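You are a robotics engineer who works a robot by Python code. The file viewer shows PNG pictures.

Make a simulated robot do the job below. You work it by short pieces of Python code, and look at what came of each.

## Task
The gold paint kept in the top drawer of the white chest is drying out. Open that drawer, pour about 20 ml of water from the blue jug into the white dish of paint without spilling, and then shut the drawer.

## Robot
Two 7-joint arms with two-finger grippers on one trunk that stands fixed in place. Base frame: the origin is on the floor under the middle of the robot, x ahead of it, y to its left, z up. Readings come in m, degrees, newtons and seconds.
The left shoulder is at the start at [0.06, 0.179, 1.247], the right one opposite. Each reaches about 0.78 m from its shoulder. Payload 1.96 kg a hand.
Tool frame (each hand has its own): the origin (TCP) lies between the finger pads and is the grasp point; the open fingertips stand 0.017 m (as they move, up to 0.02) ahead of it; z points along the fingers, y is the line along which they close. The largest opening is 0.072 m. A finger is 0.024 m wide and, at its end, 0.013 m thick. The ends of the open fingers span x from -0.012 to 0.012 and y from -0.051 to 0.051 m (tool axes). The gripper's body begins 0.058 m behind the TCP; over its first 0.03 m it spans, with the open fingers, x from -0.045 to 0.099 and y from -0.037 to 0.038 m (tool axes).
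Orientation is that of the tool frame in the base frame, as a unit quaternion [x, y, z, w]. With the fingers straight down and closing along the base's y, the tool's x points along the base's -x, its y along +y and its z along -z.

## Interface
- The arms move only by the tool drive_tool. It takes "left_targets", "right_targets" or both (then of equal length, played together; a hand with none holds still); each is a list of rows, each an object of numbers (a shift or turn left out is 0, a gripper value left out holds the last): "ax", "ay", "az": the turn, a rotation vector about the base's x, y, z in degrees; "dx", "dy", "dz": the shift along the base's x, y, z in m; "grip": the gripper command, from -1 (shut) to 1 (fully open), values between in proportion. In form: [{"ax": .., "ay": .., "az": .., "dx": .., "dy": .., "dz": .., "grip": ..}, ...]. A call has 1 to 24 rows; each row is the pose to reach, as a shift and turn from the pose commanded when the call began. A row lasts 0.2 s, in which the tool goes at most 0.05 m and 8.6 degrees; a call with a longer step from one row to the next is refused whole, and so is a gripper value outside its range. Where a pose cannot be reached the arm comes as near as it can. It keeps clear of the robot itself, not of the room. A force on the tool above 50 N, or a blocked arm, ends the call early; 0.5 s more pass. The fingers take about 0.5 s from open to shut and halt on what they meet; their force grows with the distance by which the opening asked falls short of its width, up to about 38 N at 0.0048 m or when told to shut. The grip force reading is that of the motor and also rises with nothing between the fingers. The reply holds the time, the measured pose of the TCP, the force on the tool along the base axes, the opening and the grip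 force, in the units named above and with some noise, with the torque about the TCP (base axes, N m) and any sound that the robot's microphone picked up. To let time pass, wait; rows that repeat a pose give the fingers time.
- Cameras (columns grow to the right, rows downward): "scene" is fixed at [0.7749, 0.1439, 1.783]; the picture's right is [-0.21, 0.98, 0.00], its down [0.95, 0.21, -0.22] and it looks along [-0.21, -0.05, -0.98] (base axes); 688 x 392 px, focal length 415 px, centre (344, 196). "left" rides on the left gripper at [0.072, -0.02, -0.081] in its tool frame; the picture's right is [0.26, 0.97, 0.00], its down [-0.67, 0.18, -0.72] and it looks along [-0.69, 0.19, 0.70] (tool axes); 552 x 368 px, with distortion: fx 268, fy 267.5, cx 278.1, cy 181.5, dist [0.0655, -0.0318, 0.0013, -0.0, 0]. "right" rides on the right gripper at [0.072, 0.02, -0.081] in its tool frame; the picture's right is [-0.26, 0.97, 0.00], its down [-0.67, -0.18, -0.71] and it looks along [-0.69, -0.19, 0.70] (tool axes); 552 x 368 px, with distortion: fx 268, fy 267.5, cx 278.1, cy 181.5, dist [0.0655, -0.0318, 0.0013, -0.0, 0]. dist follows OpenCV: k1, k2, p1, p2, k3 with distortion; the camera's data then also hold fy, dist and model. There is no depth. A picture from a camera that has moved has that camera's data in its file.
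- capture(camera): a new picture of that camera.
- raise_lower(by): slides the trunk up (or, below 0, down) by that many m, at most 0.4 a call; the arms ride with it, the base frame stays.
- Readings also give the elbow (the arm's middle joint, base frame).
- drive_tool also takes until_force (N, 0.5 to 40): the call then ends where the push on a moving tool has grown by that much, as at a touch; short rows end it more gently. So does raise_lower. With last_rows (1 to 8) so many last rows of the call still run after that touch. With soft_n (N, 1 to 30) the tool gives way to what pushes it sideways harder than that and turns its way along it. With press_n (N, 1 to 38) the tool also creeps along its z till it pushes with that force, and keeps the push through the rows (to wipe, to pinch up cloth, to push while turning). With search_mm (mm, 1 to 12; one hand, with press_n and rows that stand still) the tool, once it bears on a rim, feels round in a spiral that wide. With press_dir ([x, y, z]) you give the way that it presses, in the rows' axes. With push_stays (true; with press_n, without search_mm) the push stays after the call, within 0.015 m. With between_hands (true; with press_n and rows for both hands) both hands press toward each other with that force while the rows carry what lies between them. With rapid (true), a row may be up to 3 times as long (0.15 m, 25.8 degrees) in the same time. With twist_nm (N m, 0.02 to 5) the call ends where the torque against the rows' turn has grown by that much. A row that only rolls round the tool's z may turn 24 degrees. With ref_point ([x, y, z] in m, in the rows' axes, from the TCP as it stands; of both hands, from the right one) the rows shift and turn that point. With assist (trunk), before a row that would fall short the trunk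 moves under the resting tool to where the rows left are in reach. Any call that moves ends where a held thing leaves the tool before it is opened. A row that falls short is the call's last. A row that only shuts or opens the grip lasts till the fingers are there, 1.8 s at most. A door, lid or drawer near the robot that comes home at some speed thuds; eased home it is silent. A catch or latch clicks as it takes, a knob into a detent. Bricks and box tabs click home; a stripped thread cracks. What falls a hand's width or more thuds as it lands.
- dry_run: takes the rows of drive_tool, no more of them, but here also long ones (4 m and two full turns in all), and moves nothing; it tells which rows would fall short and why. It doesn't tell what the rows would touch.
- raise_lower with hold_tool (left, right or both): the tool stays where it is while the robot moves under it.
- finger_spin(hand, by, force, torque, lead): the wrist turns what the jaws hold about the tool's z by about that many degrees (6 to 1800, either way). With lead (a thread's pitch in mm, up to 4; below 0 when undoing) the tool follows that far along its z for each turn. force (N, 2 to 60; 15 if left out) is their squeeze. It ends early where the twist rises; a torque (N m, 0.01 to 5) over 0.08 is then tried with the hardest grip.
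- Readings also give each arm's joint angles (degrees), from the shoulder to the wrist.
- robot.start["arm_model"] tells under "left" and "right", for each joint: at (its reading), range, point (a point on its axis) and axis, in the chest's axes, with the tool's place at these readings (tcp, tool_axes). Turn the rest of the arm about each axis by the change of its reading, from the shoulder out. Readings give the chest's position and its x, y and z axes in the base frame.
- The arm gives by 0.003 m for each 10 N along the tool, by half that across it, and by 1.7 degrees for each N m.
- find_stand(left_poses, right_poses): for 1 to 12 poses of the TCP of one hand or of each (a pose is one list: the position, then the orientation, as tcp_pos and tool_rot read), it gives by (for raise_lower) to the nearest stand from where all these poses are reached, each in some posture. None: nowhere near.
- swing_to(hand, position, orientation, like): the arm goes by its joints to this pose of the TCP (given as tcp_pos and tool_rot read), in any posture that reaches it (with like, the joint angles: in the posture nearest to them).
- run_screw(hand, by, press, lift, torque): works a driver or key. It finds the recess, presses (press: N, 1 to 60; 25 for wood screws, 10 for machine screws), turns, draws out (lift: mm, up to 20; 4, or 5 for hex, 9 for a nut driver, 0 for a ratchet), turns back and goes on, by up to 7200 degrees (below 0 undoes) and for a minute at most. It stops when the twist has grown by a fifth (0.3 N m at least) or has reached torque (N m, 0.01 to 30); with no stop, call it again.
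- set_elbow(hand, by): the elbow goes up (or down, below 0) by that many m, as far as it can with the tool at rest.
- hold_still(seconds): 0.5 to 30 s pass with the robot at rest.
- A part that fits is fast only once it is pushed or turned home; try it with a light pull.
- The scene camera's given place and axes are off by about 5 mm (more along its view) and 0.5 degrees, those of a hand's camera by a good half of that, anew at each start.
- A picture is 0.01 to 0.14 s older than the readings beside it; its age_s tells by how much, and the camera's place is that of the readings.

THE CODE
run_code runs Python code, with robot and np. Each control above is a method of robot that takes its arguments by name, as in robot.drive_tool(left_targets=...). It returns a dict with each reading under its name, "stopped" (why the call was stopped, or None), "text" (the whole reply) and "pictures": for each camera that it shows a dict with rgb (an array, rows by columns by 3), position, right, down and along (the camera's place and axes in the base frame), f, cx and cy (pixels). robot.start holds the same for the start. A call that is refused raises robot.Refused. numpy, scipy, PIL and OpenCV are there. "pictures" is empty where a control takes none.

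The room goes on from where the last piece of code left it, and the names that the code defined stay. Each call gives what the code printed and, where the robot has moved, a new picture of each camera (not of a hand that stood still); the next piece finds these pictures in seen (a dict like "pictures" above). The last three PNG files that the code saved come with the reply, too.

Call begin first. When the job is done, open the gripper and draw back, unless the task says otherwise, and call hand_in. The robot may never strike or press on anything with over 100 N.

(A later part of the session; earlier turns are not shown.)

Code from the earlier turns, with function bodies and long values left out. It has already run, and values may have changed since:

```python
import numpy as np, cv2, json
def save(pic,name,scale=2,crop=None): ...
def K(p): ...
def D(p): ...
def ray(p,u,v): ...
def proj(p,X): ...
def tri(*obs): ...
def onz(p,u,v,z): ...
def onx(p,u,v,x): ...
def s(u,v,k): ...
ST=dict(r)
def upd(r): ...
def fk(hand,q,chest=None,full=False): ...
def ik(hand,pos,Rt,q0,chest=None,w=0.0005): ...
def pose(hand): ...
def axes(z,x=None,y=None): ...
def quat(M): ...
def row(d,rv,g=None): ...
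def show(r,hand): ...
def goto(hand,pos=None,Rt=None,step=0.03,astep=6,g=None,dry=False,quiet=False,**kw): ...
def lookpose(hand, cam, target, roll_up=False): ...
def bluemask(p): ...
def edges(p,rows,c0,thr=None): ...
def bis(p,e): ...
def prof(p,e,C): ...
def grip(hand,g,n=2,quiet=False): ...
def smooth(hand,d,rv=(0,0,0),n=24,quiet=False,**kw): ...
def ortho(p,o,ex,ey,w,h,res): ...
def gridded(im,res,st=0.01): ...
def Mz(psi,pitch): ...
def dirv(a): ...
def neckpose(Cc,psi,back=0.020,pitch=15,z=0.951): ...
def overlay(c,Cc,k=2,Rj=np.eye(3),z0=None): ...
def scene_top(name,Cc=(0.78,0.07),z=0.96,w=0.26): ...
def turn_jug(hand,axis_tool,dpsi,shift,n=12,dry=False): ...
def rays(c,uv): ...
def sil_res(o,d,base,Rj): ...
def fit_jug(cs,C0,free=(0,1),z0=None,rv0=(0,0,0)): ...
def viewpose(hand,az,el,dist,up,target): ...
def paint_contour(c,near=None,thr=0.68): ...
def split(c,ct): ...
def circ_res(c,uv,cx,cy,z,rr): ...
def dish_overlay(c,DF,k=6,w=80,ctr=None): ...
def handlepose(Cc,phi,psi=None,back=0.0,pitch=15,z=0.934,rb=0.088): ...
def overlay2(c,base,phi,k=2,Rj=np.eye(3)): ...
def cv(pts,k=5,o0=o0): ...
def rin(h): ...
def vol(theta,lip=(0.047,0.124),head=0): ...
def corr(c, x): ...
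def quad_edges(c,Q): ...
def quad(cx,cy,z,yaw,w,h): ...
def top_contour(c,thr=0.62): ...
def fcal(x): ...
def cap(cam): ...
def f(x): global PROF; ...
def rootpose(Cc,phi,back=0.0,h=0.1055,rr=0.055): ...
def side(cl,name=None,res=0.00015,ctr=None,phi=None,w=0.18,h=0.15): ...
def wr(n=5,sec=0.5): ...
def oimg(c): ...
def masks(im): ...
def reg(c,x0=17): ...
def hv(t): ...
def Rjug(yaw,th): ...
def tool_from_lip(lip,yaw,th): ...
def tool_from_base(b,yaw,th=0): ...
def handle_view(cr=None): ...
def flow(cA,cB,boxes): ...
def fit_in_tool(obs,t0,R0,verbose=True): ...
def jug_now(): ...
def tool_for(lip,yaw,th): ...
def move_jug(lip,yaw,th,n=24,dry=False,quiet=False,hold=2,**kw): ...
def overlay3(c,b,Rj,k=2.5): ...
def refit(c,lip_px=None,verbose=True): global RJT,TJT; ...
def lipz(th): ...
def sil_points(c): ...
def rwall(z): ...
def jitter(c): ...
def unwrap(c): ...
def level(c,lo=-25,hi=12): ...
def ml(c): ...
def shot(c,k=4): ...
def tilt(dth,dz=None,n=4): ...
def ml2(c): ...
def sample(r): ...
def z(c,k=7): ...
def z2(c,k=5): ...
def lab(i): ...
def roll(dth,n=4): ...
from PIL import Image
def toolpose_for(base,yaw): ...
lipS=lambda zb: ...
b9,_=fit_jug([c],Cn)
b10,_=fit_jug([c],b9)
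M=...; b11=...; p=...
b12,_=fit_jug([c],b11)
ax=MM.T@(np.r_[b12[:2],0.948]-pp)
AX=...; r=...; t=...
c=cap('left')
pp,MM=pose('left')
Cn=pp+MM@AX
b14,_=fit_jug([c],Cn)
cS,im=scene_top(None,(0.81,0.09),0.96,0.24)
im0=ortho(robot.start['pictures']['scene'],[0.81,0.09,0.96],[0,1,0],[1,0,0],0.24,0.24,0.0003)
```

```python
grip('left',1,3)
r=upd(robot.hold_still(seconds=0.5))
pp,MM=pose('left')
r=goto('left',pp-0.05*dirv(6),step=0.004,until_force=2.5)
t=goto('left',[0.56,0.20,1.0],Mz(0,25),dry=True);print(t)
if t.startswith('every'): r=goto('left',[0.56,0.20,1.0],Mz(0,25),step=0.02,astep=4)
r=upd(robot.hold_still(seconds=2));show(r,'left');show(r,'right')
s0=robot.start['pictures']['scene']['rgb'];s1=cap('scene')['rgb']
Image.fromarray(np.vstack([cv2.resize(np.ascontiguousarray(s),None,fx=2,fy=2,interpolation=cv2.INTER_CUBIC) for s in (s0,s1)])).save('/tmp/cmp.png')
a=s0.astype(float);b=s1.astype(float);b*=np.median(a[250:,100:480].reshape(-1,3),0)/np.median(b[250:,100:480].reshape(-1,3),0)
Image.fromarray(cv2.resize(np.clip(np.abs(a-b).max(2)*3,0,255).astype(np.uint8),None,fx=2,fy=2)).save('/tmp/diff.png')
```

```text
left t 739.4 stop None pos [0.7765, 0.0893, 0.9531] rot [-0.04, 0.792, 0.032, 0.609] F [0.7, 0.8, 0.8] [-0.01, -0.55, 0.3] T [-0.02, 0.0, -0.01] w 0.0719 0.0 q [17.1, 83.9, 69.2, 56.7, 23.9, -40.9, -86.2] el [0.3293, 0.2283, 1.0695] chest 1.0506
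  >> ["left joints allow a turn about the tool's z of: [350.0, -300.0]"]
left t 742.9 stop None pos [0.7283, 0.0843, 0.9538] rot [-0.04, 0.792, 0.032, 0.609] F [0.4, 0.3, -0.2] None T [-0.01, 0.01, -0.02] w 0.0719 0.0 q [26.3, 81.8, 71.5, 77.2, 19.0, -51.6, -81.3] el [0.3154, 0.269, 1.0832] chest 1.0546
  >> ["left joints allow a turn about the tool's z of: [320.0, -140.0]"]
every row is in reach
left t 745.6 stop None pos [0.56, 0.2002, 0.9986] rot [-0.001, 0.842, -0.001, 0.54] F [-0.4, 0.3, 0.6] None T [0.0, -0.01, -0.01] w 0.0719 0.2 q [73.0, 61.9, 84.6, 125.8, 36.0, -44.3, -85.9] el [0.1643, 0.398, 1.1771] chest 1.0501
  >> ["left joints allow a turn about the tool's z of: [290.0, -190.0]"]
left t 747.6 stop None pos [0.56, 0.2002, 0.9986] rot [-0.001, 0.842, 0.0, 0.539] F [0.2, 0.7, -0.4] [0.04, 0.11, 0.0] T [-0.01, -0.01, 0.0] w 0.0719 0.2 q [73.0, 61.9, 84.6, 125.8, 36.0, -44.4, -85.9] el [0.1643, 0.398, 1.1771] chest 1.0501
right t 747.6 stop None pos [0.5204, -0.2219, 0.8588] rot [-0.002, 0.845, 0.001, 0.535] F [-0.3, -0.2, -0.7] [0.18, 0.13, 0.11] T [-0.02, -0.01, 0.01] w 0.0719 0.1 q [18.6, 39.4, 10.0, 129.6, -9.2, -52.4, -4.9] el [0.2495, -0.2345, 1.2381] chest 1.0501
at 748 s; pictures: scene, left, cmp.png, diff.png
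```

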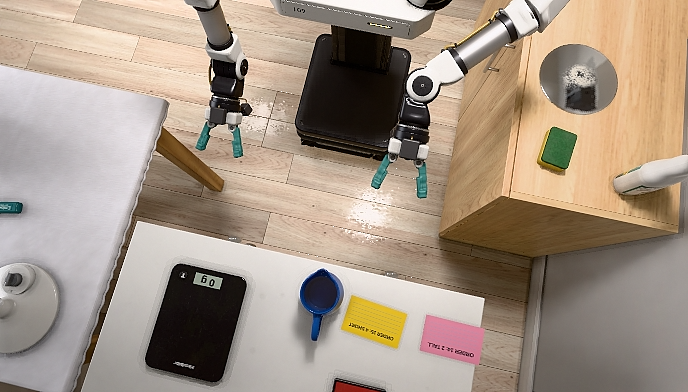

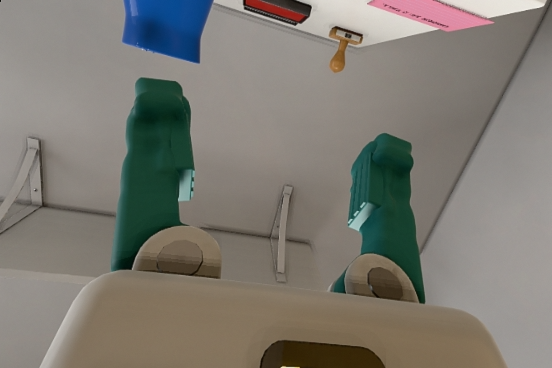

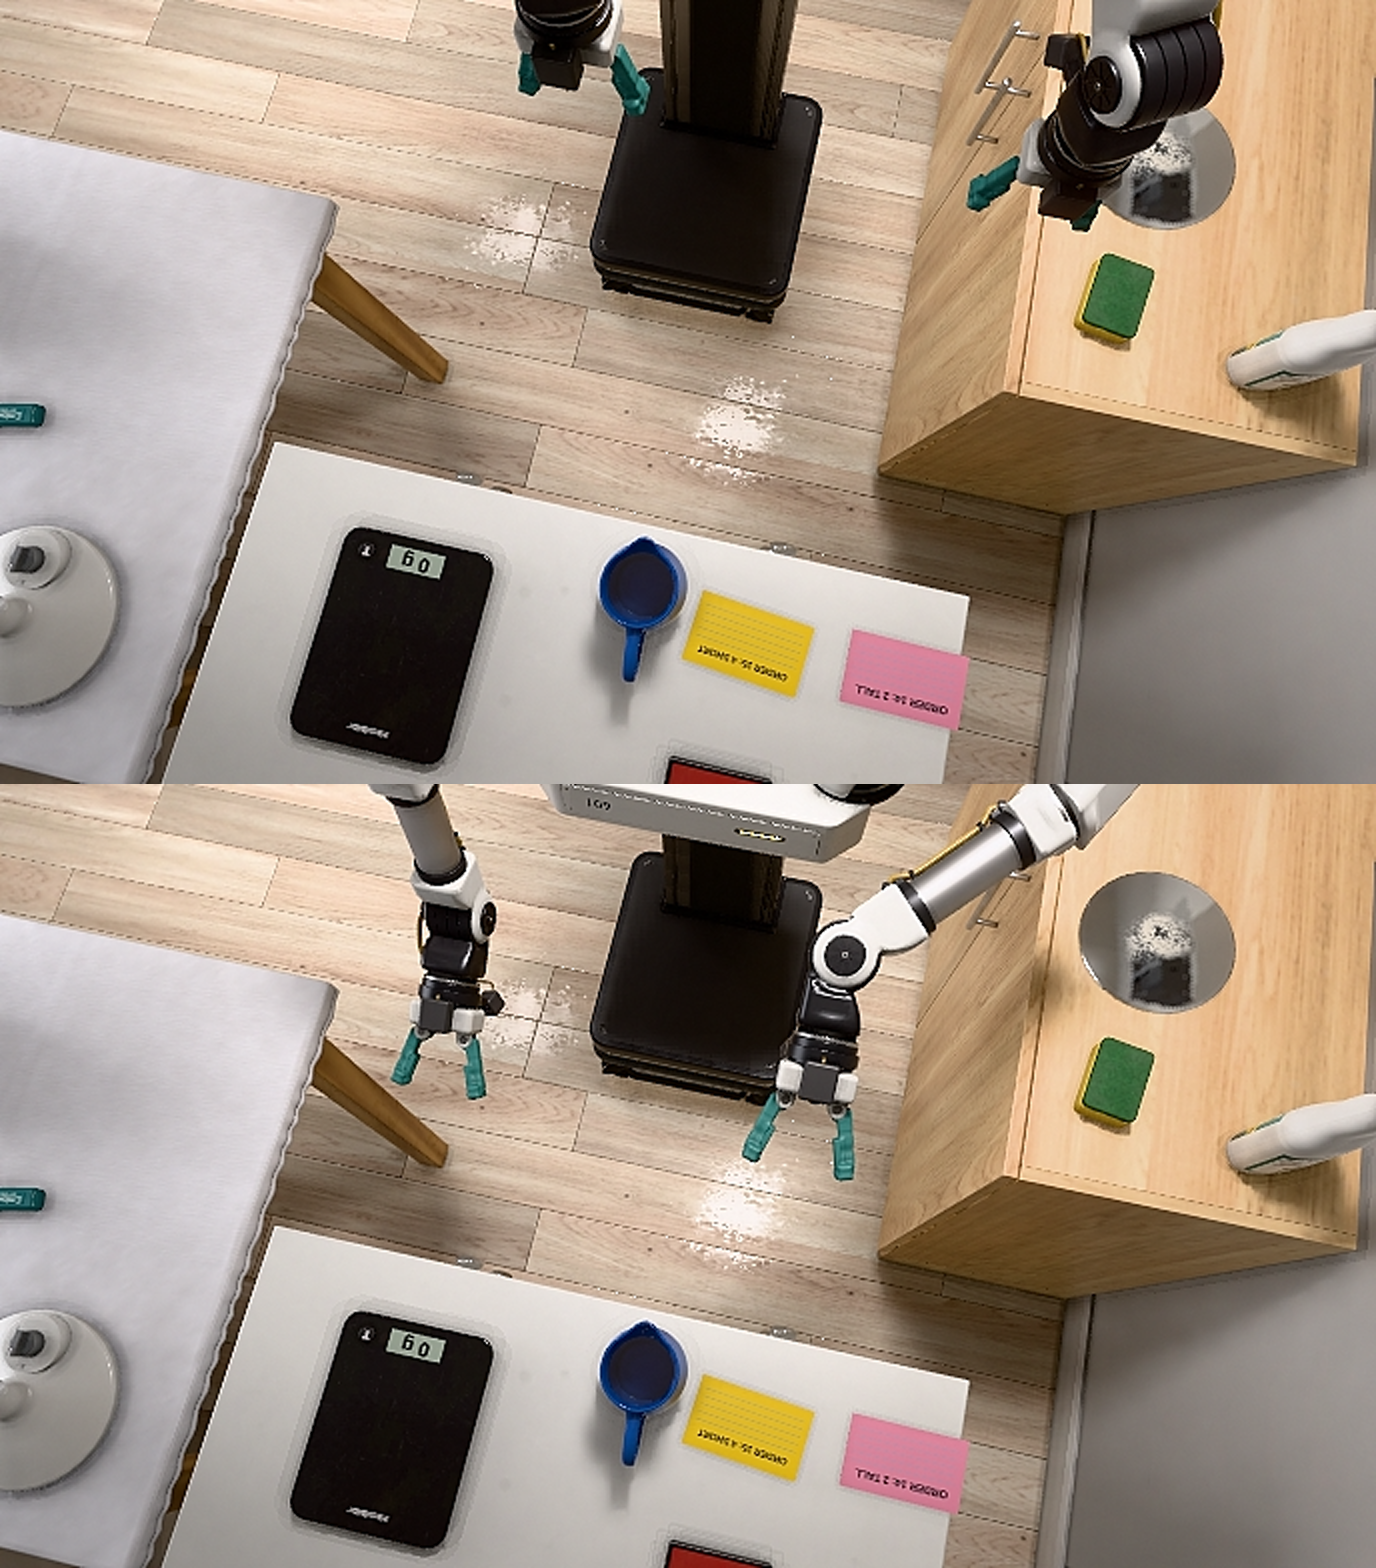

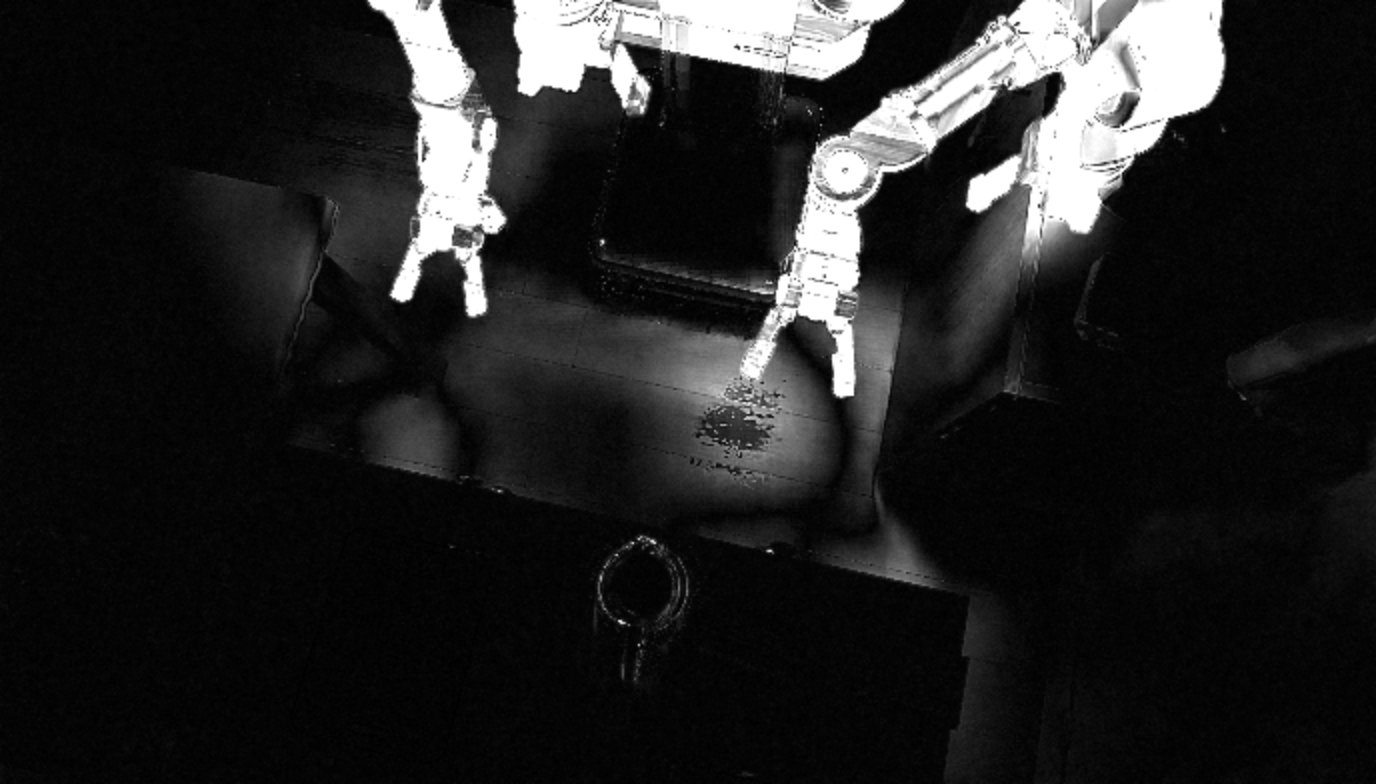

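Request:
hand_in()

```text
Handed in.
```

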